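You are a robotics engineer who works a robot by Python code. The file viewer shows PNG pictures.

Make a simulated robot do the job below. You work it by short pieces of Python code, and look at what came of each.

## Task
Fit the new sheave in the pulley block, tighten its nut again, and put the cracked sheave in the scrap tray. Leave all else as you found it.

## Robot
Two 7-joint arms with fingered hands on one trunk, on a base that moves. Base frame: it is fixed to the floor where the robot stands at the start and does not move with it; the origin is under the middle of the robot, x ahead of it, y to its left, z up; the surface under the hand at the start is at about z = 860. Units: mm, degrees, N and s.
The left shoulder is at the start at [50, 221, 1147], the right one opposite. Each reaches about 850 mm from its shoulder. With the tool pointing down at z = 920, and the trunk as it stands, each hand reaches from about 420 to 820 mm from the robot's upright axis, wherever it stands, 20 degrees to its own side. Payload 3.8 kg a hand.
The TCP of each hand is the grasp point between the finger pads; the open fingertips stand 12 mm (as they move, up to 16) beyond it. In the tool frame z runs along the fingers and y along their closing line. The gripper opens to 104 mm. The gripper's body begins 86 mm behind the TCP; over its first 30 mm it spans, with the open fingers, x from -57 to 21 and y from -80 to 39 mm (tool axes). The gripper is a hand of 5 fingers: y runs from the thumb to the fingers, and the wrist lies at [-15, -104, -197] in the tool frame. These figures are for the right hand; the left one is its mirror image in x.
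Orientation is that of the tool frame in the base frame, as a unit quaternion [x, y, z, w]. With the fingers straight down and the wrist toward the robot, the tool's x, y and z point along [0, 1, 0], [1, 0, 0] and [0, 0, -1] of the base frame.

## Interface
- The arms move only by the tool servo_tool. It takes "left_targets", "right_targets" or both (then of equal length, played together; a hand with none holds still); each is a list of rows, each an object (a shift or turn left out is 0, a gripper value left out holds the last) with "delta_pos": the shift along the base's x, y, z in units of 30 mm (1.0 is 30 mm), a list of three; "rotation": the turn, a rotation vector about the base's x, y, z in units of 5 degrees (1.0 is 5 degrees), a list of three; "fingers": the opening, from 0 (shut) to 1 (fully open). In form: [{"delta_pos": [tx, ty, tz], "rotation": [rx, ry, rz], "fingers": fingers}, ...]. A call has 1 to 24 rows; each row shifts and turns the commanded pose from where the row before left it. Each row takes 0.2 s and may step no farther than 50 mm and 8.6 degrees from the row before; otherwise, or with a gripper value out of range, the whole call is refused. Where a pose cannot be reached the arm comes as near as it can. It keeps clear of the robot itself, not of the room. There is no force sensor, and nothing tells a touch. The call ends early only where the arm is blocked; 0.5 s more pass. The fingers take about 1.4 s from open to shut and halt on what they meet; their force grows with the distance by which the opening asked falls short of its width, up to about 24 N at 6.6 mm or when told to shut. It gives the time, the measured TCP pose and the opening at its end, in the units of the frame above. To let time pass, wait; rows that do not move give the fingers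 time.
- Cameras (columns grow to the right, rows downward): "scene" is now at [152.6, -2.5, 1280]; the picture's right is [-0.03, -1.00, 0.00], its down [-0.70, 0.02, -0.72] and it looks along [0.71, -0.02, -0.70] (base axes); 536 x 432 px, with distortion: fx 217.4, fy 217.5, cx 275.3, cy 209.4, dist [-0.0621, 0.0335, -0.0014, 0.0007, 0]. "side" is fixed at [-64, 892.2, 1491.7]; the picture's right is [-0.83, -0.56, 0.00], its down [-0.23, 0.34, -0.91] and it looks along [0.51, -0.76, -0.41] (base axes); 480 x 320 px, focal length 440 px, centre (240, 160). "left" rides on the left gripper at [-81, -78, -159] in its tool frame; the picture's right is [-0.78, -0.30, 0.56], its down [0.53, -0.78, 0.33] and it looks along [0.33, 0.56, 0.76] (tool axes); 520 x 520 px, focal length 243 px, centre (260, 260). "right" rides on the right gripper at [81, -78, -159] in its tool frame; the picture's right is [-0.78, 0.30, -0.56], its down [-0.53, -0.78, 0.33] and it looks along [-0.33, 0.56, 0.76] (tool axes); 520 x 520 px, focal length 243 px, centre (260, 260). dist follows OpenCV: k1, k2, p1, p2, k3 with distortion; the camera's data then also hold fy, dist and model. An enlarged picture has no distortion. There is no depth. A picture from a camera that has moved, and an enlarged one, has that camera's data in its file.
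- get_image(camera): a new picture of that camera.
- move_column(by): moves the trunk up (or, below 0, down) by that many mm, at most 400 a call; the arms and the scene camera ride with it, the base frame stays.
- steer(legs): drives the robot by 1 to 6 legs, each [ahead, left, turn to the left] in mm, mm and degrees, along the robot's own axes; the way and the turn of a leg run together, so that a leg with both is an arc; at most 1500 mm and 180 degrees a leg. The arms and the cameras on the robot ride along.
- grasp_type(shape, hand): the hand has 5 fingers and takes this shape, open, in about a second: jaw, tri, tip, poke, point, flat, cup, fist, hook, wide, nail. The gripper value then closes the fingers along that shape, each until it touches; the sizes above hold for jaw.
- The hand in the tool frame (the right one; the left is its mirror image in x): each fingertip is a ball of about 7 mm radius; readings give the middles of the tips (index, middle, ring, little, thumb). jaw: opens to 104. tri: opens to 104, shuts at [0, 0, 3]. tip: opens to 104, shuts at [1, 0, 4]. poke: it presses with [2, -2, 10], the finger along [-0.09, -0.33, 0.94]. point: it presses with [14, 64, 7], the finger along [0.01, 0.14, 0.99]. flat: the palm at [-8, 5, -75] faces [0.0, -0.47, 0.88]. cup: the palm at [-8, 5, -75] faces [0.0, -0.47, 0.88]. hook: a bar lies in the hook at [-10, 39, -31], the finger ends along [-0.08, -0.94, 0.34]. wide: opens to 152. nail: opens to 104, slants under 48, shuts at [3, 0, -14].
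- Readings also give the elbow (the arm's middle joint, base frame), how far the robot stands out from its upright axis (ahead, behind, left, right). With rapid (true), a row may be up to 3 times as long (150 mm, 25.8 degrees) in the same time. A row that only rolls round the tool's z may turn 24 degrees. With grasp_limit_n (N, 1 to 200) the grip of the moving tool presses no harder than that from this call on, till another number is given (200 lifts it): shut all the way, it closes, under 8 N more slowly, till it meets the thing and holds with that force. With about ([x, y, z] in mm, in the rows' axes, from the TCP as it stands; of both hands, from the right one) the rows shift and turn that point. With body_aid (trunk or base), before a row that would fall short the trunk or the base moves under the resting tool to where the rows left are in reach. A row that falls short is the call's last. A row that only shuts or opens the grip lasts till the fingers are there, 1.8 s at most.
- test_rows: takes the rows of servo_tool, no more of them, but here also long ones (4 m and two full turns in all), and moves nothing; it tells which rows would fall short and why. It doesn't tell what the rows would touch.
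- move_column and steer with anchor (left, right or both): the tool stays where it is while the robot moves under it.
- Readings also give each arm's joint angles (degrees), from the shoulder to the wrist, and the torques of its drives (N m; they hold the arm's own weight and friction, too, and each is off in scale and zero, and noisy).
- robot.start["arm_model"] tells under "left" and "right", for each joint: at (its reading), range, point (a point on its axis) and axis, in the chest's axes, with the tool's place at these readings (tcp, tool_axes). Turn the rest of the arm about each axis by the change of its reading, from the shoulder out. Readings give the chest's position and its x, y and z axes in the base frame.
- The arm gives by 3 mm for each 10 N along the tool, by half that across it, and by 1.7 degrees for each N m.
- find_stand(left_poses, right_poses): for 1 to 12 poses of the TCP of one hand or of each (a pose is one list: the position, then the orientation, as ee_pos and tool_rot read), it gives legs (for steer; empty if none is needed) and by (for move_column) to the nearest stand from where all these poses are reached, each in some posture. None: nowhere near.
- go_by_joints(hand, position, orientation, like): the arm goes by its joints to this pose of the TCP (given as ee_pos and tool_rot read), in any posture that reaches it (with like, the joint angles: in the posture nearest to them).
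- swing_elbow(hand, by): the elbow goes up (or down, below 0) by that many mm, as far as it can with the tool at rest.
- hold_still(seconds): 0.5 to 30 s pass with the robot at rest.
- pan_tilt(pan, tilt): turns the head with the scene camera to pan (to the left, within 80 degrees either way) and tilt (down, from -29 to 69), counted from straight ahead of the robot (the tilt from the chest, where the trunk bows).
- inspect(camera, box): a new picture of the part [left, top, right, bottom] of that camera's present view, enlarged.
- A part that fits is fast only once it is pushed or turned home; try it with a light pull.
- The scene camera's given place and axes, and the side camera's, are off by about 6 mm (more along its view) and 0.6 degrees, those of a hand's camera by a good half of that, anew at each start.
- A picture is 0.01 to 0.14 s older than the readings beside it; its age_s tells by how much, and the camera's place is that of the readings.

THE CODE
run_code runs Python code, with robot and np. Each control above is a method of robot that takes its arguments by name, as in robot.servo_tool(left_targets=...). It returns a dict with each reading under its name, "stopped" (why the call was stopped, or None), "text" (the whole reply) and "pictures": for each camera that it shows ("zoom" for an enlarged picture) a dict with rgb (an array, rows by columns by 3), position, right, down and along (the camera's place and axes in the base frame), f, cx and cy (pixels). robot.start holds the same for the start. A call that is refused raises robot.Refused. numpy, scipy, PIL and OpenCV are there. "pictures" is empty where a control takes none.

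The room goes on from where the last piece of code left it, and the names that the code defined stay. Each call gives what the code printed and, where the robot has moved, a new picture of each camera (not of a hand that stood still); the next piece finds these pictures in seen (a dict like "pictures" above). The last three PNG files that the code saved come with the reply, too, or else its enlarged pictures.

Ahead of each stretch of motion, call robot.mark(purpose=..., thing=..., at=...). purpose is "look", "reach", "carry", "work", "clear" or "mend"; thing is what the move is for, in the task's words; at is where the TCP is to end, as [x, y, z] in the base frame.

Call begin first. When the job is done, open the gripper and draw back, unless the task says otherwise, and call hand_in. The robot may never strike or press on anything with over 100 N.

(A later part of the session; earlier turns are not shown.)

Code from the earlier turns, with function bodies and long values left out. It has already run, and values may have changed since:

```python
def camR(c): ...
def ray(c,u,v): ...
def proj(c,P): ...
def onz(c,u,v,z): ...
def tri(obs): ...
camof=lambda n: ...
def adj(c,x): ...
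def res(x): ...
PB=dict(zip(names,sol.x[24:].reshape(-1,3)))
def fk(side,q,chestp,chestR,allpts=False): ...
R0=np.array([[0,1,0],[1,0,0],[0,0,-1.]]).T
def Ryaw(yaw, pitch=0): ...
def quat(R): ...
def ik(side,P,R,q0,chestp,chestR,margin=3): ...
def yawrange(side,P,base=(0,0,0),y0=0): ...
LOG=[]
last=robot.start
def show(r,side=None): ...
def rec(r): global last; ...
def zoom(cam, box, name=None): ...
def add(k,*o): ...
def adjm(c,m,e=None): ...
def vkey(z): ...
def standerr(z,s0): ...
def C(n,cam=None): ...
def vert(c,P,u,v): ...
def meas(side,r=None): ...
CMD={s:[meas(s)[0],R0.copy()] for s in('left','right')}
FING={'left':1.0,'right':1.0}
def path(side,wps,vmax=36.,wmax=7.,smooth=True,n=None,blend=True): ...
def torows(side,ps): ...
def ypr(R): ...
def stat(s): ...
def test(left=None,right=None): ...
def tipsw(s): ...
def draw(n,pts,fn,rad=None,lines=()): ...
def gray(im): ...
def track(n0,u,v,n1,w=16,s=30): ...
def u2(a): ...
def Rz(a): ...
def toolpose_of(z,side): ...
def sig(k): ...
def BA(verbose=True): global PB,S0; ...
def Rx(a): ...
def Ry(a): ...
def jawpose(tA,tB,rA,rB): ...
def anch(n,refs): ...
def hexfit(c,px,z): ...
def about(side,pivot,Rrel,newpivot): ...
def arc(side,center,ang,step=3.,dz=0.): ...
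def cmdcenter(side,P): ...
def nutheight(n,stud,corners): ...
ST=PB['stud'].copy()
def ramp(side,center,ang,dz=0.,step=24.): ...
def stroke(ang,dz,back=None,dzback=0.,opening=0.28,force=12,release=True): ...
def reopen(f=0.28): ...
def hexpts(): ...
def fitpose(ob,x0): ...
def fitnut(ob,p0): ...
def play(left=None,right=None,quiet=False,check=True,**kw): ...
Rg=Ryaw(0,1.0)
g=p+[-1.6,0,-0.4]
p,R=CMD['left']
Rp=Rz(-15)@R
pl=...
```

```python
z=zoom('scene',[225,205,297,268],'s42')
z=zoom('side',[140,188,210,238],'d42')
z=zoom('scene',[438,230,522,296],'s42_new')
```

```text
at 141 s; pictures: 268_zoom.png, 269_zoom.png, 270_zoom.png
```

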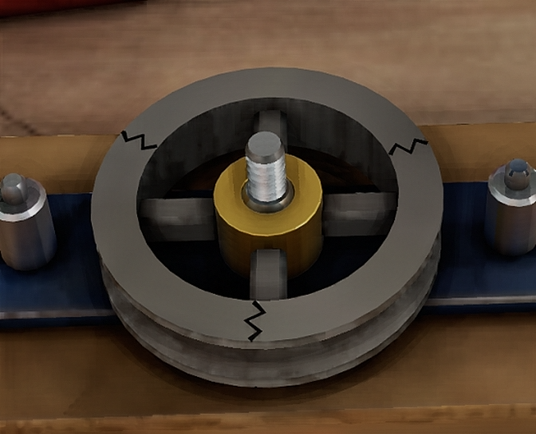

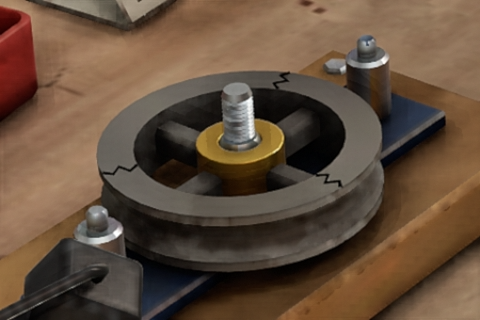

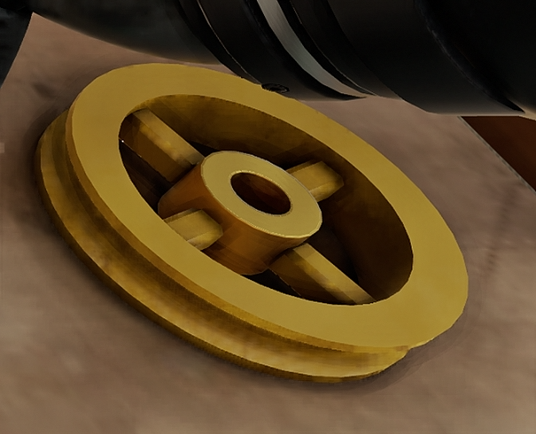

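```python
cs=anch('s42',[(ST,265,143)]); cd=anch('d42',[(ST,236,89)])
for a,b in[((251,340),(340,186)),((122,131),(102,174)),((428,142),(288,73))]: 
    P,e=tri([(cs,*a),(cd,*b)]); print(P,e,np.linalg.norm(P[:2]-ST[:2]))
print('hub top',vert(cs,ST,268,194),vert(cd,ST,241,141))
F=ST-54*u2(0); print('front top/bottom',[vert(cs,F,268,v) for v in(343,350,382,387)])
print('pins',tri([(cs,13,181),(cd,96,211)]),tri([(cs,517,166),(cd,366,40)]))
c=C('s42_new'); print('new',tri([(c,261,193),(C('r_sheave'),273,246),(C('s_sheave'),268,213)]))
robot.mark(purpose='reach',thing='cracked sheave',at=[604,210,915])
r=rec(robot.grasp_type(shape='wide',hand='right')); FING['right']=1.0; stat('right')
```

```text
[549.52 209.08 925.43] [0.3, 0.3] 54.77612767582134
[630.95 253.08 925.3 ] [0.1, 0.1] 55.076049688899595
[623.98 153.68 924.86] [0.1, 0.1] 54.98732528015971
hub top [604.13 205.14 924.16] [603.8  204.63 924.95]
front top/bottom [array([550.2 , 204.28, 922.14]), array([550.18, 204.44, 918.61]), array([550.12, 205.19, 901.92]), array([550.11, 205.31, 899.23])]
pins (array([603.35, 283.12, 934.15]), [0.1, 0.1]) (array([604.48, 127.38, 934.38]), [0.1, 0.1])
new (array([ 545.81, -266.38,  887.21]), [0.0, 0.1, 0.0])
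right t 141.7 pos [533.8 -40.8 952.3] err [-0.8 -0.6 -0.5] ypr [ 8.5   0.46 15.85] rerr [0.07 0.09 0.01] w 149.8
   q [108.9, 100.7, -102.8, 143.8, 75.4, -52.6, 44.2] tq [7.16, -0.96, 5.09, 0.63, -0.41, 0.78, -0.11] elb [183.8, -328.6, 1138.8]
   tips [[6.0, 81.3, -14.1], [-11.1, 78.1, -10.3], [-28.9, 75.6, -12.1], [-47.5, 70.4, -28.9], [-0.1, -82.1, -13.2]]
at 142 s; pictures: scene, right, side
```

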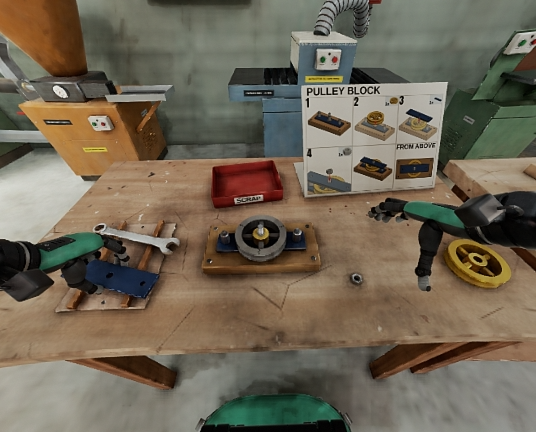

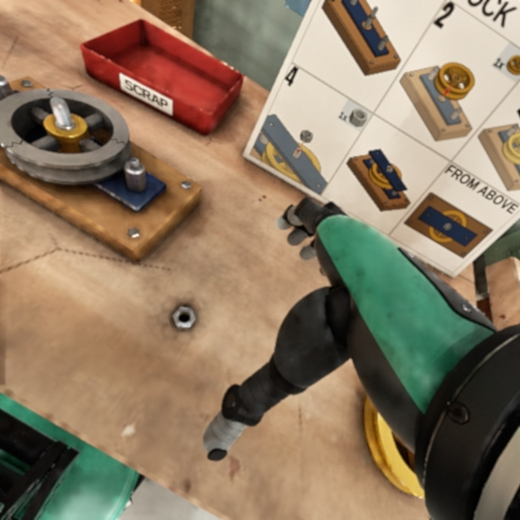

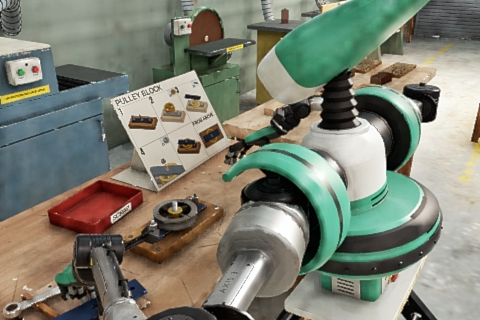

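```python
yw=20.
CMD['right']=[np.array([534.2,-40.5,952.5]),CMD['right'][1]]
g=np.array([ST[0],ST[1],916.5])+5.5*u2(yw+90)+0.5*u2(yw)
robot.mark(purpose='reach',thing='cracked sheave',at=g.tolist())
pl=path('right',[([570,60,975],Rz(14)@Rx(6)@R0,0.92),(g+[-3,-15,52],Ryaw(yw),0.85),(g+[0,0,28],Ryaw(yw),0.84)],vmax=32)
r=play(right=pl)
z=zoom('scene',[215,185,310,275],'s43')
z=zoom('right',[140,215,330,425],'r43')
z=zoom('side',[135,175,220,240],'d43')
T=tipsw('right')
draw('s43',list(T)+[ST],'a.png',7);draw('r43',list(T)+[ST],'b.png',7);draw('d43',list(T)+[ST],'c.png',7)
print(np.linalg.norm((T-ST)[:,:2],axis=1),T[:,2])
```

```text
right t 144.4 pos [601.5 209.3 943.5] err [-1.23 -1.   -1.  ] ypr [19.95  0.    0.  ] rerr [ 0.    0.   -0.05] w 128.4
   q [106.4, 31.6, -100.1, 120.8, 57.2, -70.2, 77.6] tq [17.51, 0.32, 6.27, -0.66, -0.82, 0.32, 0.05] elb [468.1, -165.6, 1187.6]
   tips [[6.4, 68.0, -2.7], [-11.6, 71.3, -4.6], [-26.9, 71.7, -6.6], [-42.8, 67.5, -28.2], [-0.1, -69.5, -5.2]]
[67.96 70.61 74.02 76.5  70.67] [946.2 948.1 950.1 971.7 948.7]
at 144 s; pictures: scene, right, side, a.png, b.png, c.png
```

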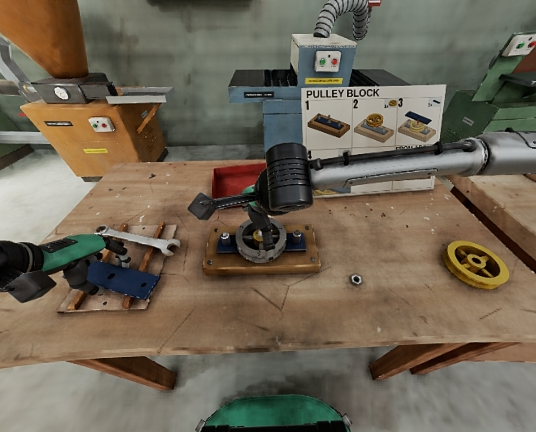

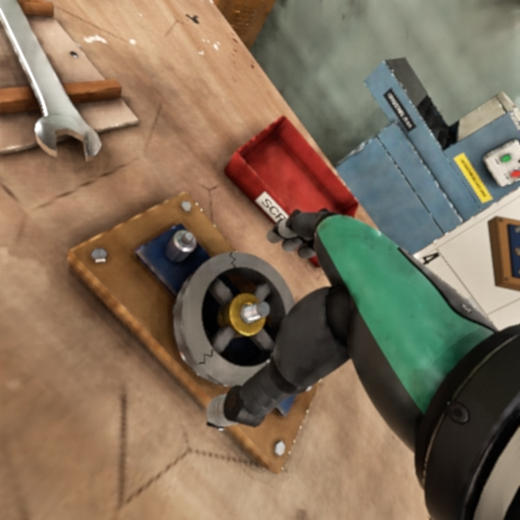

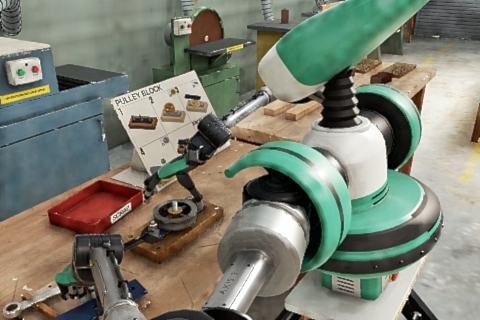

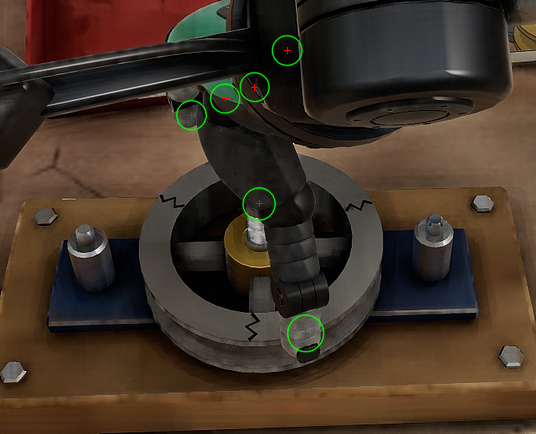

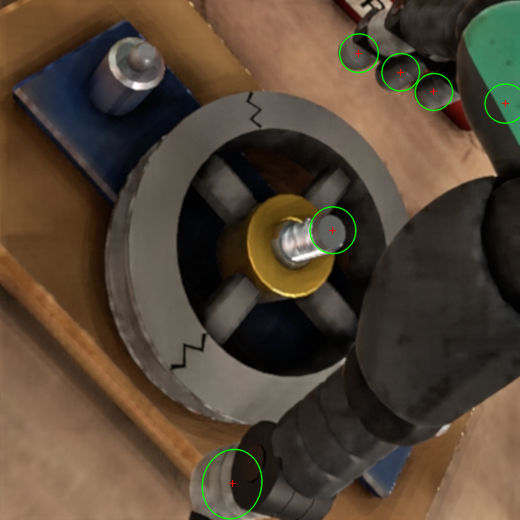

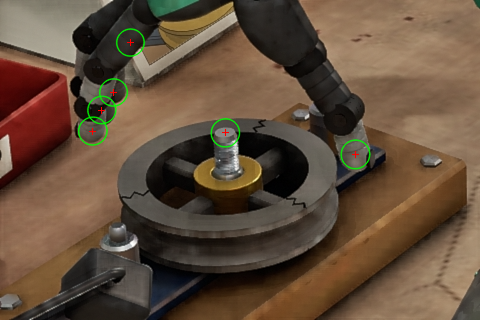

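```python
g=np.array([ST[0],ST[1],916.0])+5.5*u2(yw+90)+1.2*u2(yw)+[0.3,0.3,0]
pl=path('right',[(g,None,0.80)],vmax=11)+[(g,Ryaw(yw),0.0)]
r=play(right=pl,grasp_limit_n=20)
SH_GRIP=(g.copy(),meas('right'))
z=zoom('right',[140,215,330,425],'r44')
z=zoom('side',[135,175,220,240],'d44')
robot.mark(purpose='carry',thing='cracked sheave',at=[826,255,880])
if last['right_width']>80:
    r=play(right=path('right',[(g+[0,0,14],None)],vmax=5))
    z=zoom('side',[135,175,220,240],'d45')
```

```text
right t 146.9 pos [601.  212.  916.5] err [-2.68  1.16  0.5 ] ypr [19.95 -0.09  0.07] rerr [ 0.09 -0.07 -0.05] w 105.5
   q [103.4, 30.9, -102.0, 120.0, 52.9, -68.9, 79.0] tq [17.6, 0.47, 5.66, -0.36, -0.6, 0.11, -0.08] elb [469.4, -162.6, 1173.4]
   tips [[6.2, 59.0, 2.3], [-10.5, 59.7, 3.0], [-26.4, 56.4, -1.3], [-42.4, 54.5, -17.2], [0.4, -61.4, 1.2]]
right t 148.4 pos [602.  213.4 937.2] err [-1.68  2.56  7.2 ] ypr [19.95 -0.15  0.38] rerr [ 0.41 -0.01 -0.05] w 95.1
   q [106.3, 31.1, -100.9, 120.1, 56.4, -69.3, 78.0] tq [11.93, -0.06, 2.05, 0.15, 0.26, -0.22, -0.18] elb [467.2, -161.8, 1182.0]
   tips [[4.7, 43.0, 7.0], [-10.4, 52.7, 4.0], [-26.8, 50.5, 0.2], [-43.2, 50.6, -15.2], [-1.1, -35.2, 6.0]]
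at 148 s; pictures: scene, right, side, 281_zoom.png, 282_zoom.png, 285_zoom.png
```

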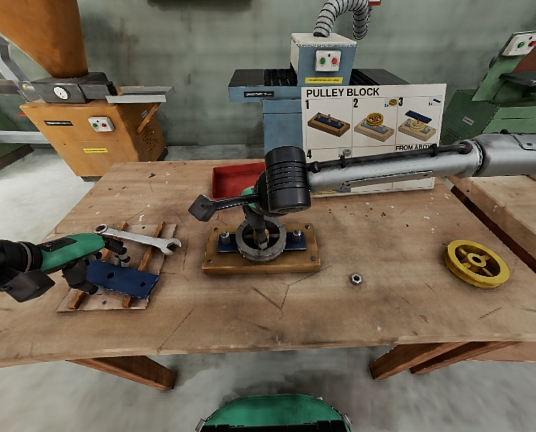

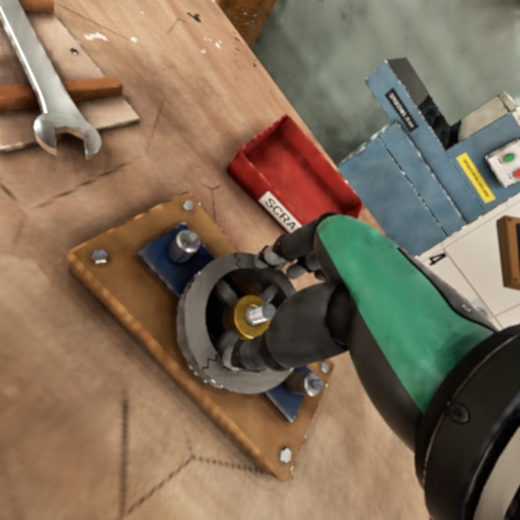

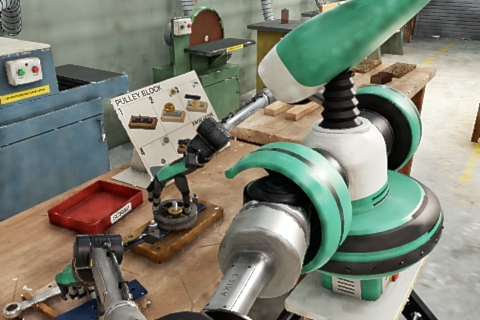

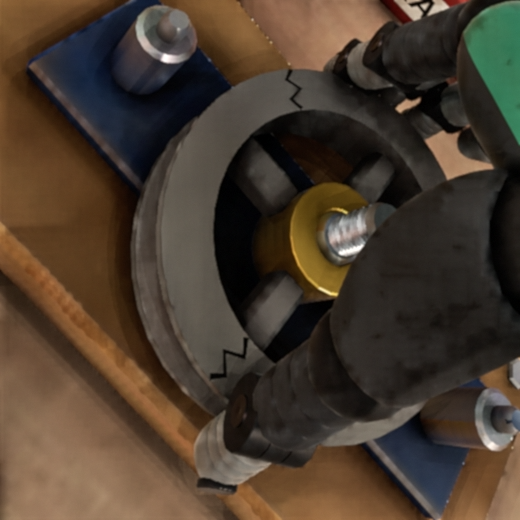

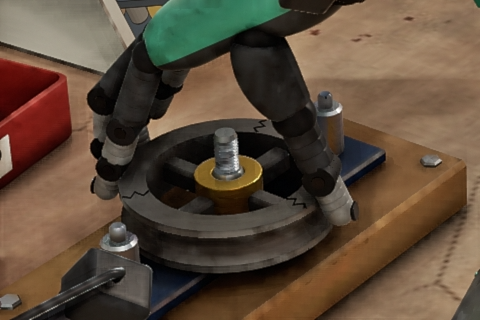

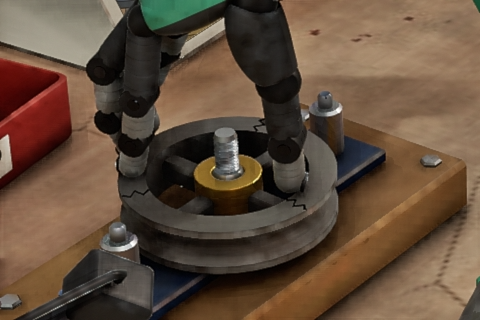

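```python
cs=anch('s42',[(ST,265,143)])
print('spokes',[np.degrees(np.arctan2(*(onz(cs,u,v,918.7)-ST)[1::-1])) for u,v in[(268,295),(145,208),(392,203)]])
yw=45.
def shgrip(center,yw,z): return np.array([center[0],center[1],z])+19.3*u2(yw)+3*u2(yw+90)
g=shgrip(ST,yw,921.0)+[1.0,0,0]
robot.mark(purpose='mend',thing='cracked sheave',at=g.tolist())
p,R=CMD['right']
pl=[(p+[0,0,14],R,0.5)]
save=CMD['right'];CMD['right']=list(pl[-1][:2]);FING['right']=0.5
pl+=path('right',[(g+[-6,-4,30],Ryaw(33),0.52),(g+[0,0,22],Ryaw(yw),0.525)],vmax=15,wmax=7)
CMD['right']=save;FING['right']=0.0
r=play(right=pl)
z=zoom('scene',[215,185,310,275],'s46')
z=zoom('right',[140,215,330,425],'r46')
z=zoom('side',[135,175,220,240],'d46')
T=tipsw('right')
draw('s46',list(T)+[ST],'a.png',7);draw('r46',list(T)+[ST],'b.png',7);draw('d46',list(T)+[ST],'c.png',7)
print(np.linalg.norm((T-ST)[:,:2],axis=1),np.degrees(np.arctan2((T-ST)[:,1],(T-ST)[:,0])),T[:,2])
```

```text
spokes [np.float64(-179.68726614284333), np.float64(90.10702539265476), np.float64(-90.4699336276781)]
right t 150.2 pos [615.2 223.  944.8] err [-1.46  2.27  1.8 ] ypr [44.97 -0.26 -0.02] rerr [ 0.17 -0.19 -0.03] w 82.4
   q [106.1, 34.8, -99.7, 115.0, 68.7, -53.3, 44.5] tq [18.13, -0.35, 6.94, -1.5, -0.51, 0.63, -0.02] elb [459.7, -177.2, 1182.4]
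   tips [[5.6, 47.3, 5.0], [-11.6, 47.2, 3.6], [-27.9, 47.9, 0.2], [-42.4, 48.2, -14.9], [-0.5, -46.8, 2.4]]
[68.71 68.11 72.22 78.25 26.59] [  53.8    39.36   26.44   16.37 -144.64] [940.01 941.41 944.82 959.93 942.19]
at 150 s; pictures: scene, right, side, a.png, b.png, c.png
```

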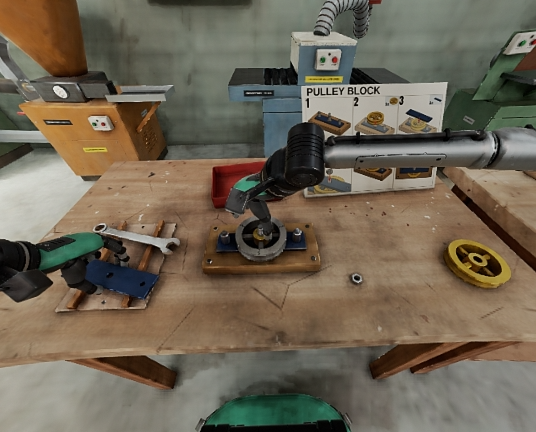

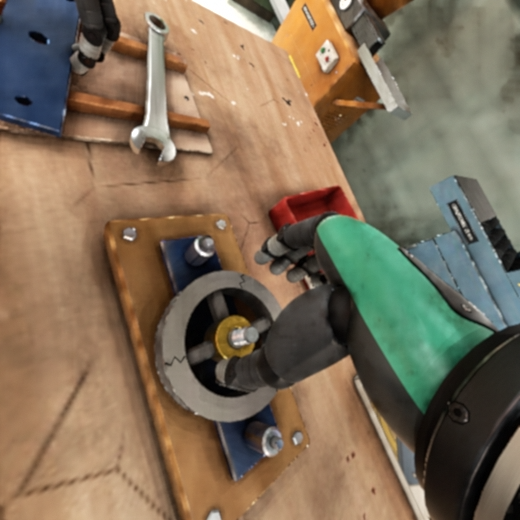

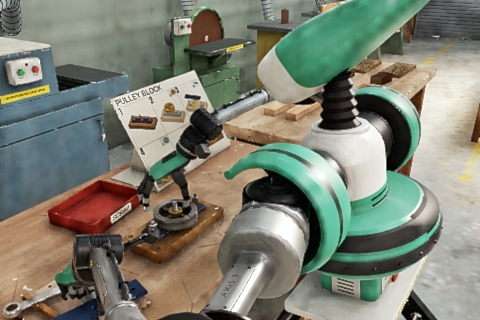

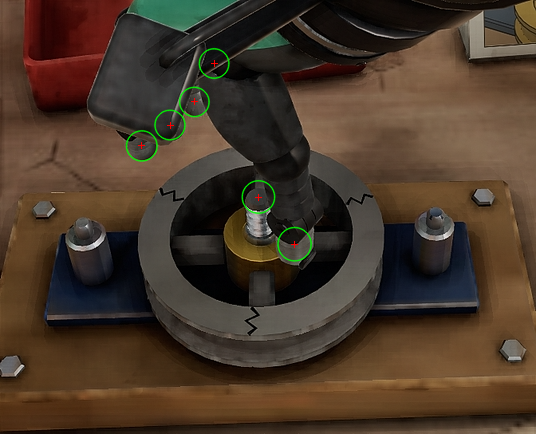

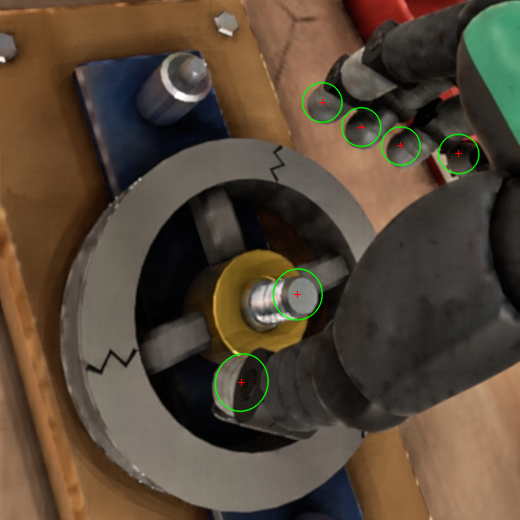

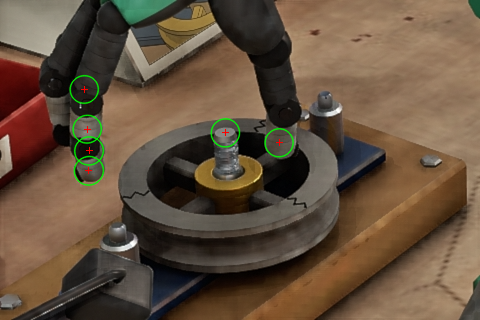

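```python
p,R=CMD['right']
g=p+[0.2,-2.2,-25.5]
r=play(right=path('right',[(p+[0.2,-2.2,-6],None),(g,None)],vmax=10)+[(g,R,0.0)],grasp_limit_n=22)
SH_GRIP=(g.copy(),meas('right'))
z=zoom('right',[140,215,330,425],'r47')
z=zoom('side',[135,175,220,240],'d47')
robot.mark(purpose='carry',thing='cracked sheave',at=[835,265,885])
if last['right_width']>60:
    r=play(right=path('right',[(g+[0,0,12],None)],vmax=5))
    z=zoom('side',[135,175,220,240],'d48')
```

```text
right t 152.6 pos [615.3 220.2 917.9] err [-1.56  1.67  0.4 ] ypr [44.72 -0.36  0.03] rerr [ 0.27 -0.24 -0.28] w 72.0
   q [103.2, 34.8, -101.2, 114.9, 64.3, -51.7, 45.9] tq [18.51, -0.38, 6.55, -0.06, -0.4, 0.39, -0.01] elb [464.7, -178.9, 1164.0]
   tips [[5.7, 39.5, 3.8], [-10.9, 40.7, 3.7], [-27.8, 37.9, 0.5], [-41.5, 29.9, -12.0], [0.1, -44.0, 2.6]]
right t 154.0 pos [615.6 221.  929.6] err [-1.26  2.47  0.1 ] ypr [44.72  0.24  0.27] rerr [ 0.03  0.36 -0.28] w 63.7
   q [105.8, 34.7, -101.2, 115.0, 67.5, -52.3, 45.3] tq [20.62, -0.45, 7.88, -0.3, -0.3, 0.71, 0.04] elb [461.1, -176.6, 1180.1]
   tips [[5.3, 39.2, 4.3], [-11.5, 40.4, 4.3], [-27.9, 36.6, 0.4], [-42.4, 36.4, -11.5], [0.9, -39.1, 3.7]]
at 154 s; pictures: scene, right, side, 295_zoom.png, 296_zoom.png, 299_zoom.png
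```

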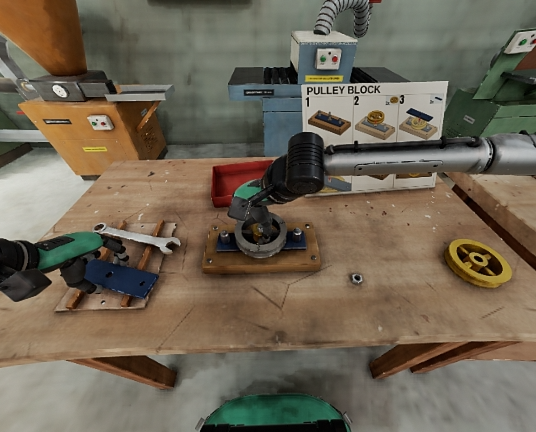

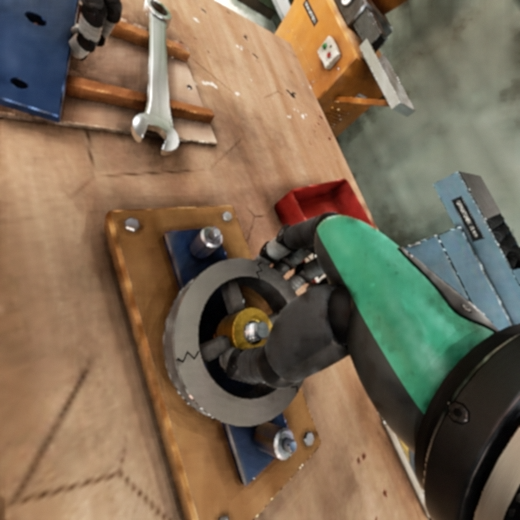

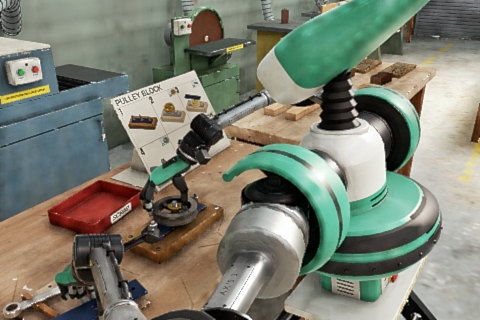

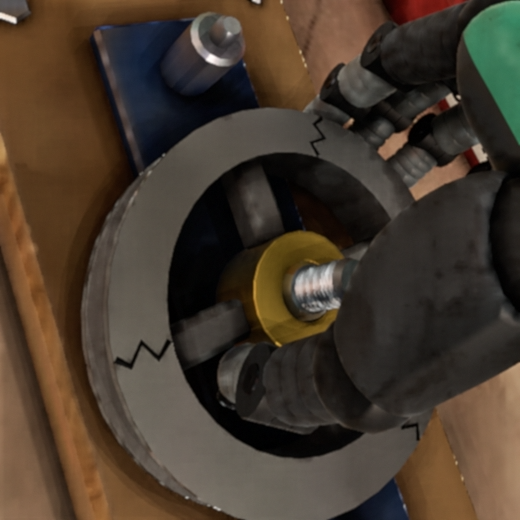

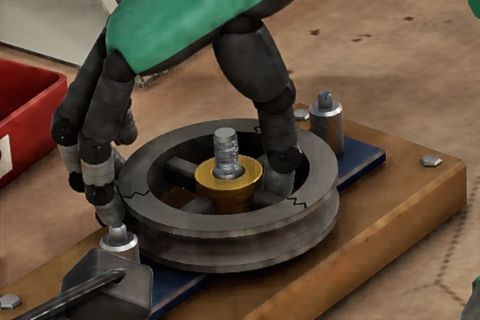

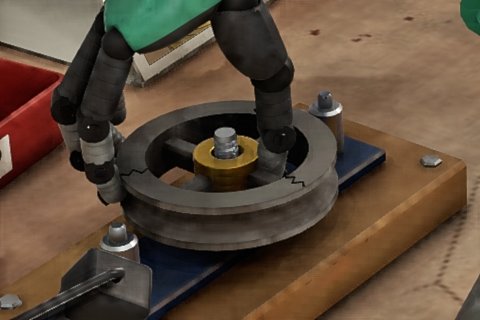

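```python
TRc=np.mean([PB[k] for k in('trFL','trFR','trBR','trBL')],0); tx=(PB['trBR']+PB['trBL']-PB['trFR']-PB['trFL'])/2; ty=(PB['trFL']+PB['trBL']-PB['trFR']-PB['trBR'])/2
print(TRc,np.linalg.norm(tx),np.linalg.norm(ty),np.degrees(np.arctan2(tx[1],tx[0])))
tx/=np.linalg.norm(tx);ty/=np.linalg.norm(ty)
p,R=CMD['right']
for yw2,oy in((48,-15),(45,-20),(40,-20)):
    ctr=TRc-9*tx+oy*ty
    gt=shgrip(ctr,yw2,883.0)
    pl=path('right',[(p+[0,0,45],None)],vmax=12)
    save=CMD['right'];CMD['right']=list(pl[-1][:2])
    pl+=path('right',[(p+[40,6,52],None),([gt[0]-25,gt[1]-4,962],Ryaw(yw2)),(gt+[0,0,48],None),(gt+[0,0,10],None)],vmax=28)
    CMD['right']=list(pl[-1][:2]); pl+=path('right',[(gt,None)],vmax=6); CMD['right']=save
    print(yw2,oy,gt,len(pl)); test(right=pl)
```

```text
[841.52 255.14 901.  ] 154.2325780698874 195.22525845015232 9.409883304224369
48 -15 [845.74 255.21 883.  ] 22
every row is in reach
right fingertips at the last pose, as now bent (base frame): [[865.0, 290.0, 879.0], [879.0, 278.0, 879.0], [888.0, 265.0, 883.0], [898.0, 255.0, 895.0], [816.0, 228.0, 879.0]]
45 -20 [847.38 249.69 883.  ] 22
every row is in reach
right fingertips at the last pose, as now bent (base frame): [[868.0, 283.0, 879.0], [881.0, 271.0, 879.0], [890.0, 256.0, 883.0], [900.0, 246.0, 895.0], [816.0, 224.0, 879.0]]
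40 -20 [848.71 248.63 883.  ] 22
every row is in reach
right fingertips at the last pose, as now bent (base frame): [[872.0, 280.0, 879.0], [884.0, 267.0, 879.0], [891.0, 252.0, 883.0], [900.0, 241.0, 895.0], [815.0, 226.0, 879.0]]
at 154 s; pictures: scene, side
```

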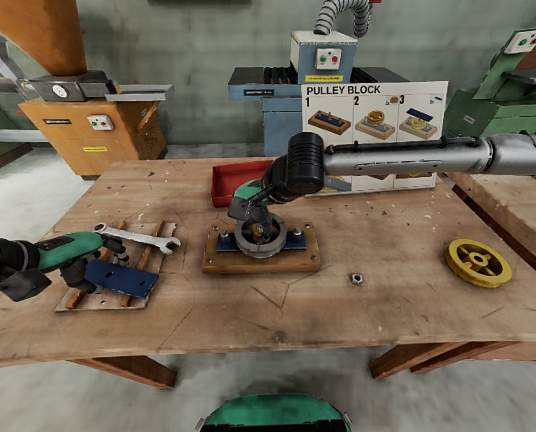

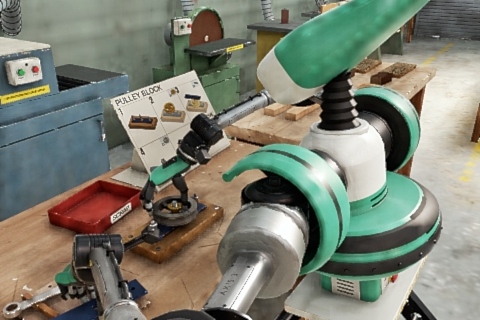

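```python
yw2=48; ctr=TRc-8*tx-15*ty; gt=shgrip(ctr,yw2,883.0)
pl=path('right',[(p+[0,0,45],None)],vmax=12)
save=CMD['right'];CMD['right']=list(pl[-1][:2])
pl+=path('right',[(p+[40,6,52],None),([gt[0]-25,gt[1]-4,962],Ryaw(yw2)),(gt+[0,0,45],None)],vmax=28)
CMD['right']=save
r=play(right=pl)
z=zoom('side',[40,150,160,245],'d49')
z=zoom('scene',[200,140,300,215],'s49')
```

```text
right t 158.6 pos [844.7 256.1 929.9] err [-2.02  0.73  1.9 ] ypr [47.91 -0.02  0.26] rerr [ 0.19  0.17 -0.09] w 59.8
   q [95.3, -2.9, -87.1, 31.0, 96.7, -53.4, -17.7] tq [29.4, 0.02, 3.98, 0.61, 0.11, 0.99, 0.01] elb [498.3, 10.2, 1133.7]
   tips [[7.0, 37.2, 4.1], [-11.4, 40.0, 3.6], [-27.9, 36.6, 0.4], [-42.4, 36.4, -11.5], [-0.5, -39.4, 1.9]]
at 159 s; pictures: scene, right, side, 307_zoom.png, 308_zoom.png
```

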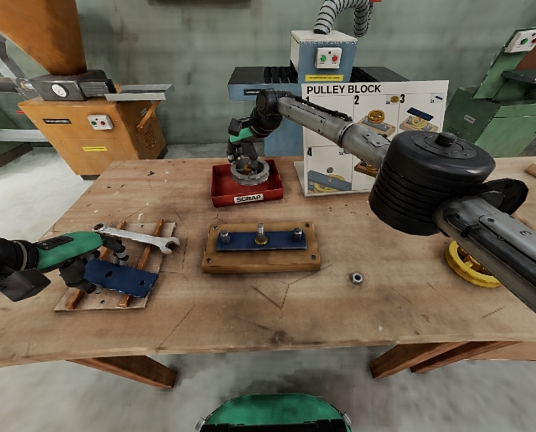

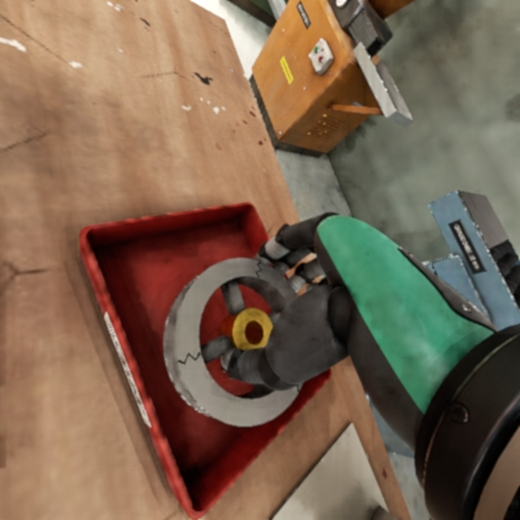

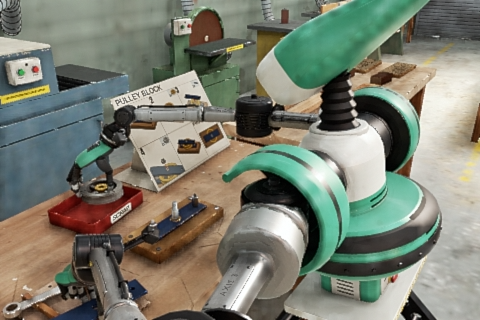

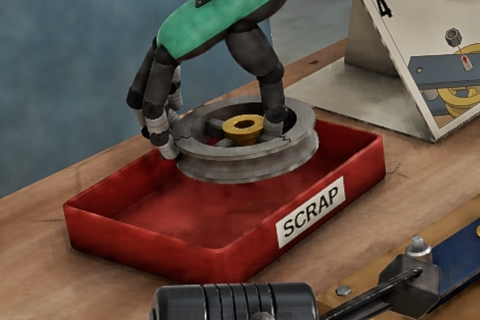

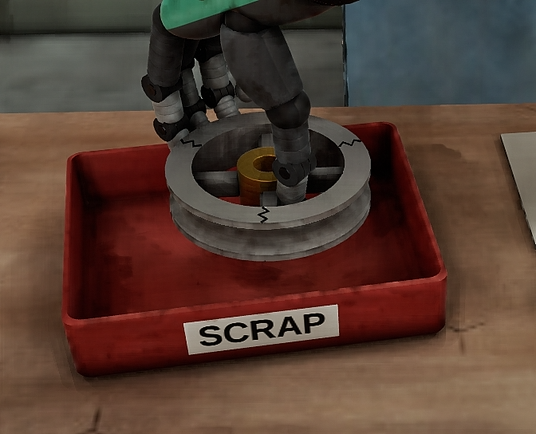

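```python
P,e=tri([(C('d49'),243,123),(C('s49'),268,160)]); print(P,e,(P-TRc)@tx,(P-TRc)@ty)
p,R=CMD['right']
dz=(P[2]-24)-865.0; print(dz)
g=p+[0.5,0,-dz]
r=play(right=path('right',[(g+[0,0,8],None)],vmax=14)+[(g+[0,0,3],R,0.0),(g,R,0.0)])
z=zoom('side',[40,150,160,245],'d50')
```

```text
[837.73 240.11 937.38] [0.1, 0.1] -6.209591017536308 -14.09790146680524
48.37797208469124
right t 160.4 pos [845.1 256.7 881.6] err [-2.12  1.33  1.98] ypr [47.91  0.08  0.21] rerr [ 0.08  0.21 -0.09] w 59.3
   q [90.7, -5.0, -88.3, 27.0, 97.3, -49.4, -21.0] tq [26.75, -1.04, 2.95, 0.46, 0.14, 0.5, -0.03] elb [489.7, 18.5, 1113.9]
   tips [[5.5, 37.9, 4.3], [-11.1, 39.2, 4.3], [-26.1, 34.9, 0.4], [-42.4, 36.4, -11.5], [1.2, -39.3, 2.6]]
at 160 s; pictures: scene, right, side, 312_zoom.png
```

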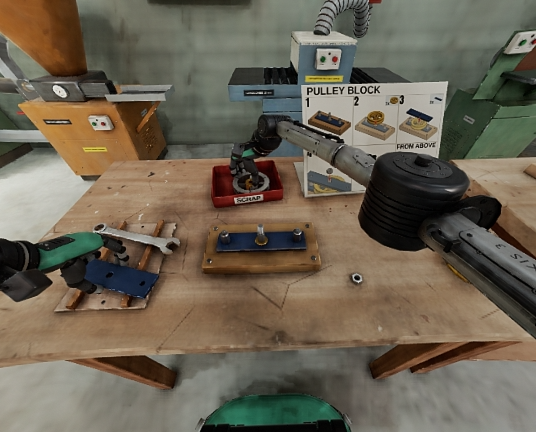

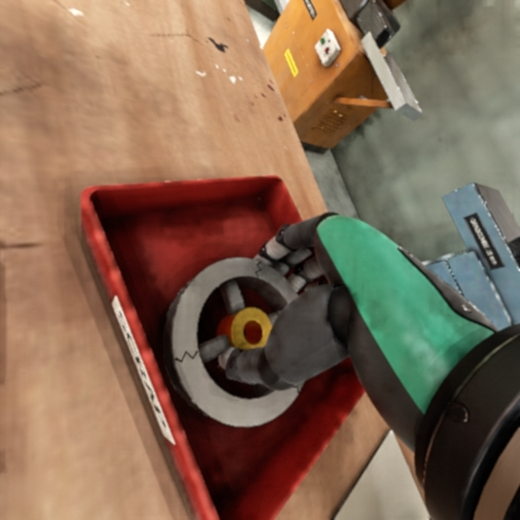

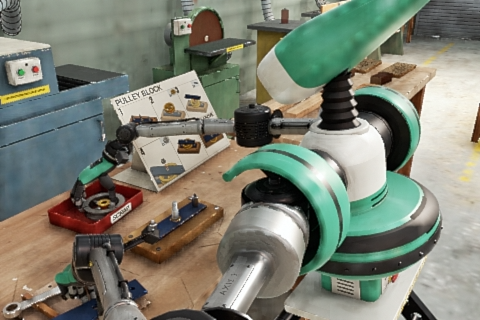

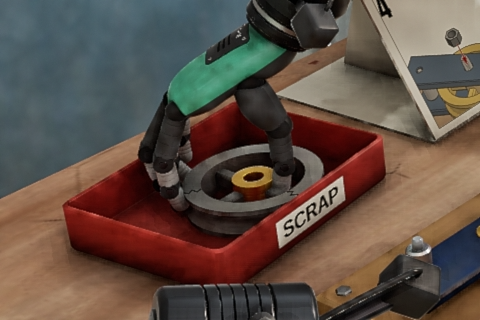

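```python
NEW=np.array([545.9,-266.4,887.0])
c=C('r_sheave'); a=[np.degrees(np.arctan2(*(onz(c,u,v,880.7)-NEW)[1::-1])) for u,v in[(263,125),(368,272),(256,385),(155,230)]]; print(a)
c=C('s42_new'); a=[np.degrees(np.arctan2(*(onz(c,u,v,880.7)-NEW)[1::-1])) for u,v in[(143,117),(333,171),(366,296),(180,228)]]; print(a)
```

```text
[np.float64(20.269809151557666), np.float64(-70.35265149115551), np.float64(-160.75576921190267), np.float64(109.52838217855755)]
[np.float64(19.13309796297334), np.float64(-73.14946104564964), np.float64(-158.51596551662757), np.float64(106.30961640064304)]
at 160 s; pictures: none, as the robot has not moved
```

```python
p,R=CMD['right']
robot.mark(purpose='clear',thing='cracked sheave',at=(p+[0,0,60]).tolist())
r=play(right=[(p,R,0.47),(p,R,0.535)]+[(p+[0,0,8],R,0.535),(p+[-1,0,24],R,0.535),(p+[-4,-1,48],R,0.535)],quiet=True)
print(last['right_width'],last['right_fingertips'])
yn=64.5; gn=shgrip(NEW,yn,879.3)
robot.mark(purpose='reach',thing='new sheave',at=gn.tolist())
pl=path('right',[([810,245,965],None),([715,190,988],Ryaw(50)),([620,0,985],Ryaw(56)),(gn+[6,35,60],Ryaw(63)),(gn+[0,0,27],Ryaw(yn),0.525)],vmax=42)
print(len(pl))
r=play(right=pl)
z=zoom('right',[140,245,330,435],'r51')
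z=zoom('scene',[430,215,525,300],'s51')
z=zoom('side',[45,172,150,242],'d51_tray')
```

```text
82.6 [[5.5, 47.5, 3.2], [-10.6, 46.7, 3.5], [-27.1, 48.3, -0.4], [-41.8, 46.2, -13.8], [0.0, -49.1, 2.4]]
17
right t 167.1 pos [ 547.2 -244.8  904.4] err [-4.3   2.89 -1.9 ] ypr [64.35 -0.09  0.14] rerr [ 0.14  0.09 -0.15] w 81.0
   q [90.6, 99.4, -90.6, 101.3, 125.2, -67.1, -72.2] tq [7.66, 1.01, 6.18, -0.51, 0.51, 0.31, -0.1] elb [189.2, -329.9, 1151.4]
   tips [[5.7, 46.9, 3.0], [-10.6, 46.7, 3.5], [-27.1, 48.3, -0.4], [-41.8, 46.2, -13.8], [-0.3, -48.5, 2.8]]
at 167 s; pictures: scene, right, side, 318_zoom.png, 319_zoom.png, 320_zoom.png
```

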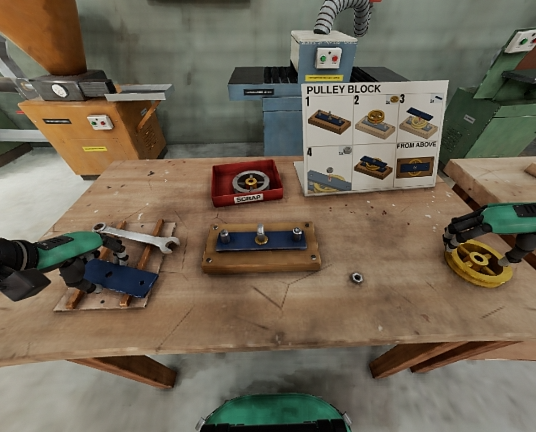

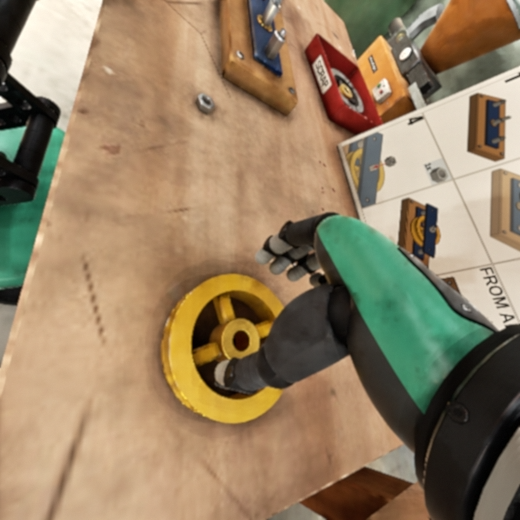

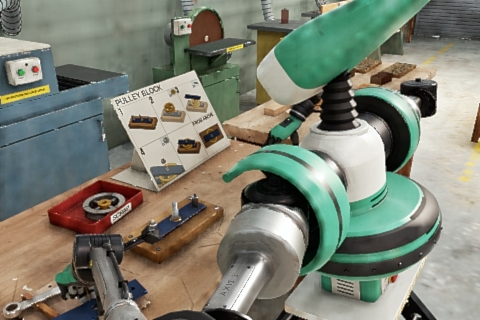

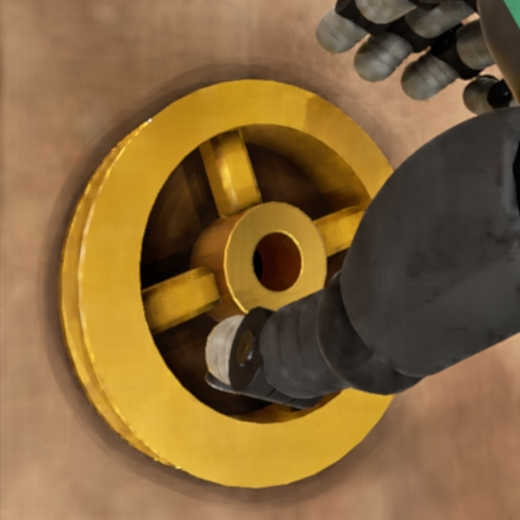

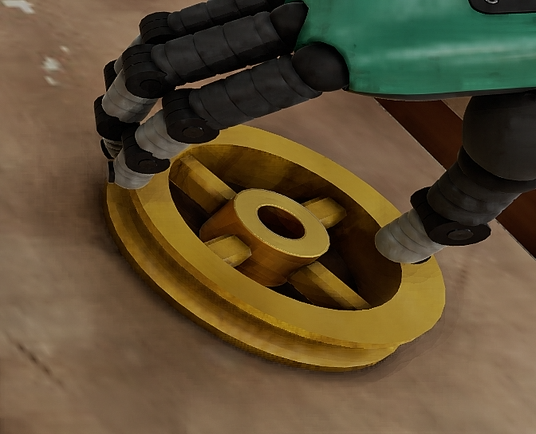

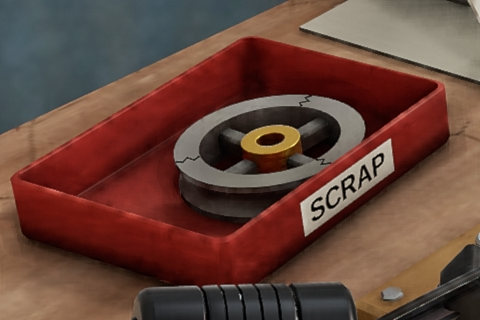

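```python
P,e=tri([(C('r51'),278,262),(C('s51'),281,222)]); print(P,e, onz(C('r51'),278,262,886.8))
p,R=meas('right'); T=tipsw('right')
Pn=onz(C('r51'),278,262,886.8)
print('in tool',R.T@(Pn-p)); print(np.linalg.norm((T-Pn)[:,:2],axis=1),np.degrees(np.arctan2((T-Pn)[:,1],(T-Pn)[:,0]))-yn)
print('thumb seen',tri([(C('r51'),238,352),(C('s51'),402,240)]),T[4])
print('ref old', SH_GRIP[1][1].T@(ST-SH_GRIP[1][0]))
```

```text
[ 546.28 -267.07  886.16] [0.1, 0.1] [ 545.73 -267.11  886.8 ]
in tool [ -8.38 -20.78  17.55]
[69.1  67.49 71.55 74.84 28.89] [  11.57   -2.07  -15.36  -26.74 -196.32]
thumb seen (array([ 524.4 , -288.04,  904.9 ]), [0.9, 0.9]) [ 526.47 -288.64  901.53]
ref old [ -2.96 -18.46 -30.44]
at 167 s; pictures: none, as the robot has not moved
```

```python
p,R=CMD['right']
d=-5.2*u2(yn+90)-2.0*u2(yn)
g=p+d+[0,0,-25.3]
pl=path('right',[(p+d+[0,0,-6],None),(g,None)],vmax=9)+[(g,R,0.0)]*4
r=play(right=pl,grasp_limit_n=22)
z=zoom('right',[140,245,330,435],'r52')
robot.mark(purpose='carry',thing='new sheave',at=shgrip(ST,45,918).tolist())
if last['right_width']>52:
    r=play(right=path('right',[(g+[0,0,22],None)],vmax=9))
    z=zoom('right',[140,245,330,435],'r53')
```

```text
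right t 170.2 pos [ 551.5 -250.1  880.2] err [-3.83  1.63 -0.8 ] ypr [64.35  0.    0.  ] rerr [ 0.    0.   -0.15] w 63.6
   q [88.7, 97.5, -92.7, 98.6, 126.1, -64.4, -75.5] tq [8.93, 1.53, 6.53, -0.31, 0.46, 0.27, -0.05] elb [199.0, -326.9, 1148.9]
   tips [[5.7, 39.6, 4.1], [-10.6, 39.9, 3.5], [-27.2, 35.8, -0.5], [-42.3, 36.1, -12.6], [0.6, -38.6, 2.2]]
right t 171.5 pos [ 553.7 -250.5  905.1] err [-1.63  1.23  2.1 ] ypr [64.35 -0.22  0.05] rerr [ 0.22 -0.05 -0.15] w 61.6
   q [89.7, 98.2, -89.8, 99.2, 125.7, -67.5, -73.0] tq [10.69, 1.06, 7.52, -0.45, 0.79, 0.19, 0.03] elb [194.8, -328.2, 1148.6]
   tips [[5.7, 39.6, 4.1], [-10.6, 39.9, 3.5], [-27.2, 35.8, -0.5], [-42.3, 36.1, -12.6], [0.6, -38.6, 2.2]]
at 171 s; pictures: scene, right, side, 324_zoom.png, 327_zoom.png
```

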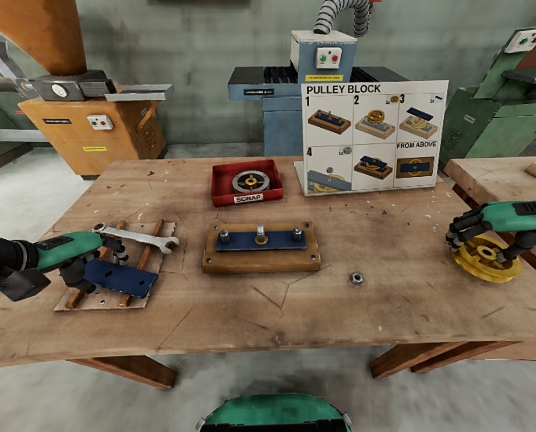

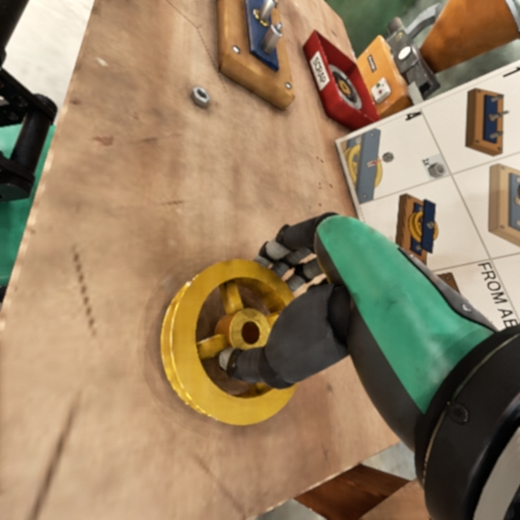

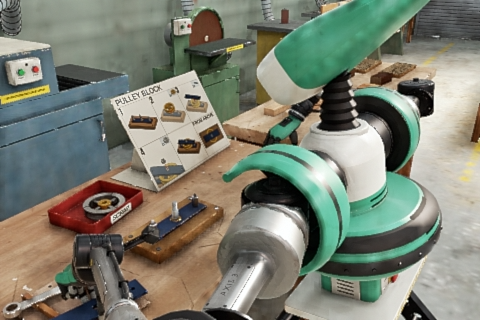

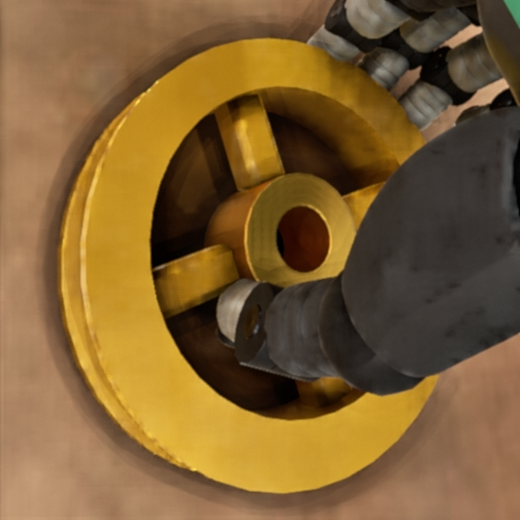

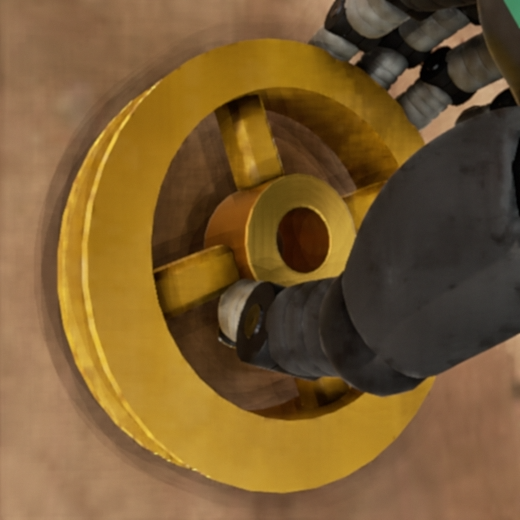

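```python
p,R=meas('right',LOG[-2]); hub_t=R.T@(onz(C('r52'),303,238,886.8)-p); print(hub_t)
Rg=Ryaw(45)
g=np.array([ST[0],ST[1],978.0])-Rg@hub_t+[1.5,-1.5,0]; print(g)
pl=path('right',[([572,-170,965],Ryaw(61)),([600,60,992],Ryaw(51)),(g+[-2,-25,12],Ryaw(46)),(g,Rg)],vmax=38)
r=play(right=pl)
z=zoom('right',[140,245,330,435],'r54')
z=zoom('scene',[215,180,310,265],'s54')
z=zoom('side',[135,170,220,235],'d54')
```

```text
[ -3.98 -18.07  -6.6 ]
[615.6  219.05 971.4 ]
right t 175.0 pos [613.8 219.8 972. ] err [-1.8   0.75  0.6 ] ypr [44.97  0.15  0.06] rerr [-0.06  0.15 -0.03] w 61.7
   q [98.2, 35.6, -86.6, 115.1, 69.5, -63.2, 39.2] tq [20.05, 0.2, 8.07, -0.08, -0.7, 0.9, -0.03] elb [465.8, -181.6, 1150.6]
   tips [[5.7, 39.6, 4.1], [-10.6, 39.9, 3.5], [-27.2, 35.8, -0.5], [-42.3, 36.1, -12.6], [0.6, -38.6, 2.2]]
at 175 s; pictures: scene, right, side, 331_zoom.png, 332_zoom.png, 333_zoom.png
```

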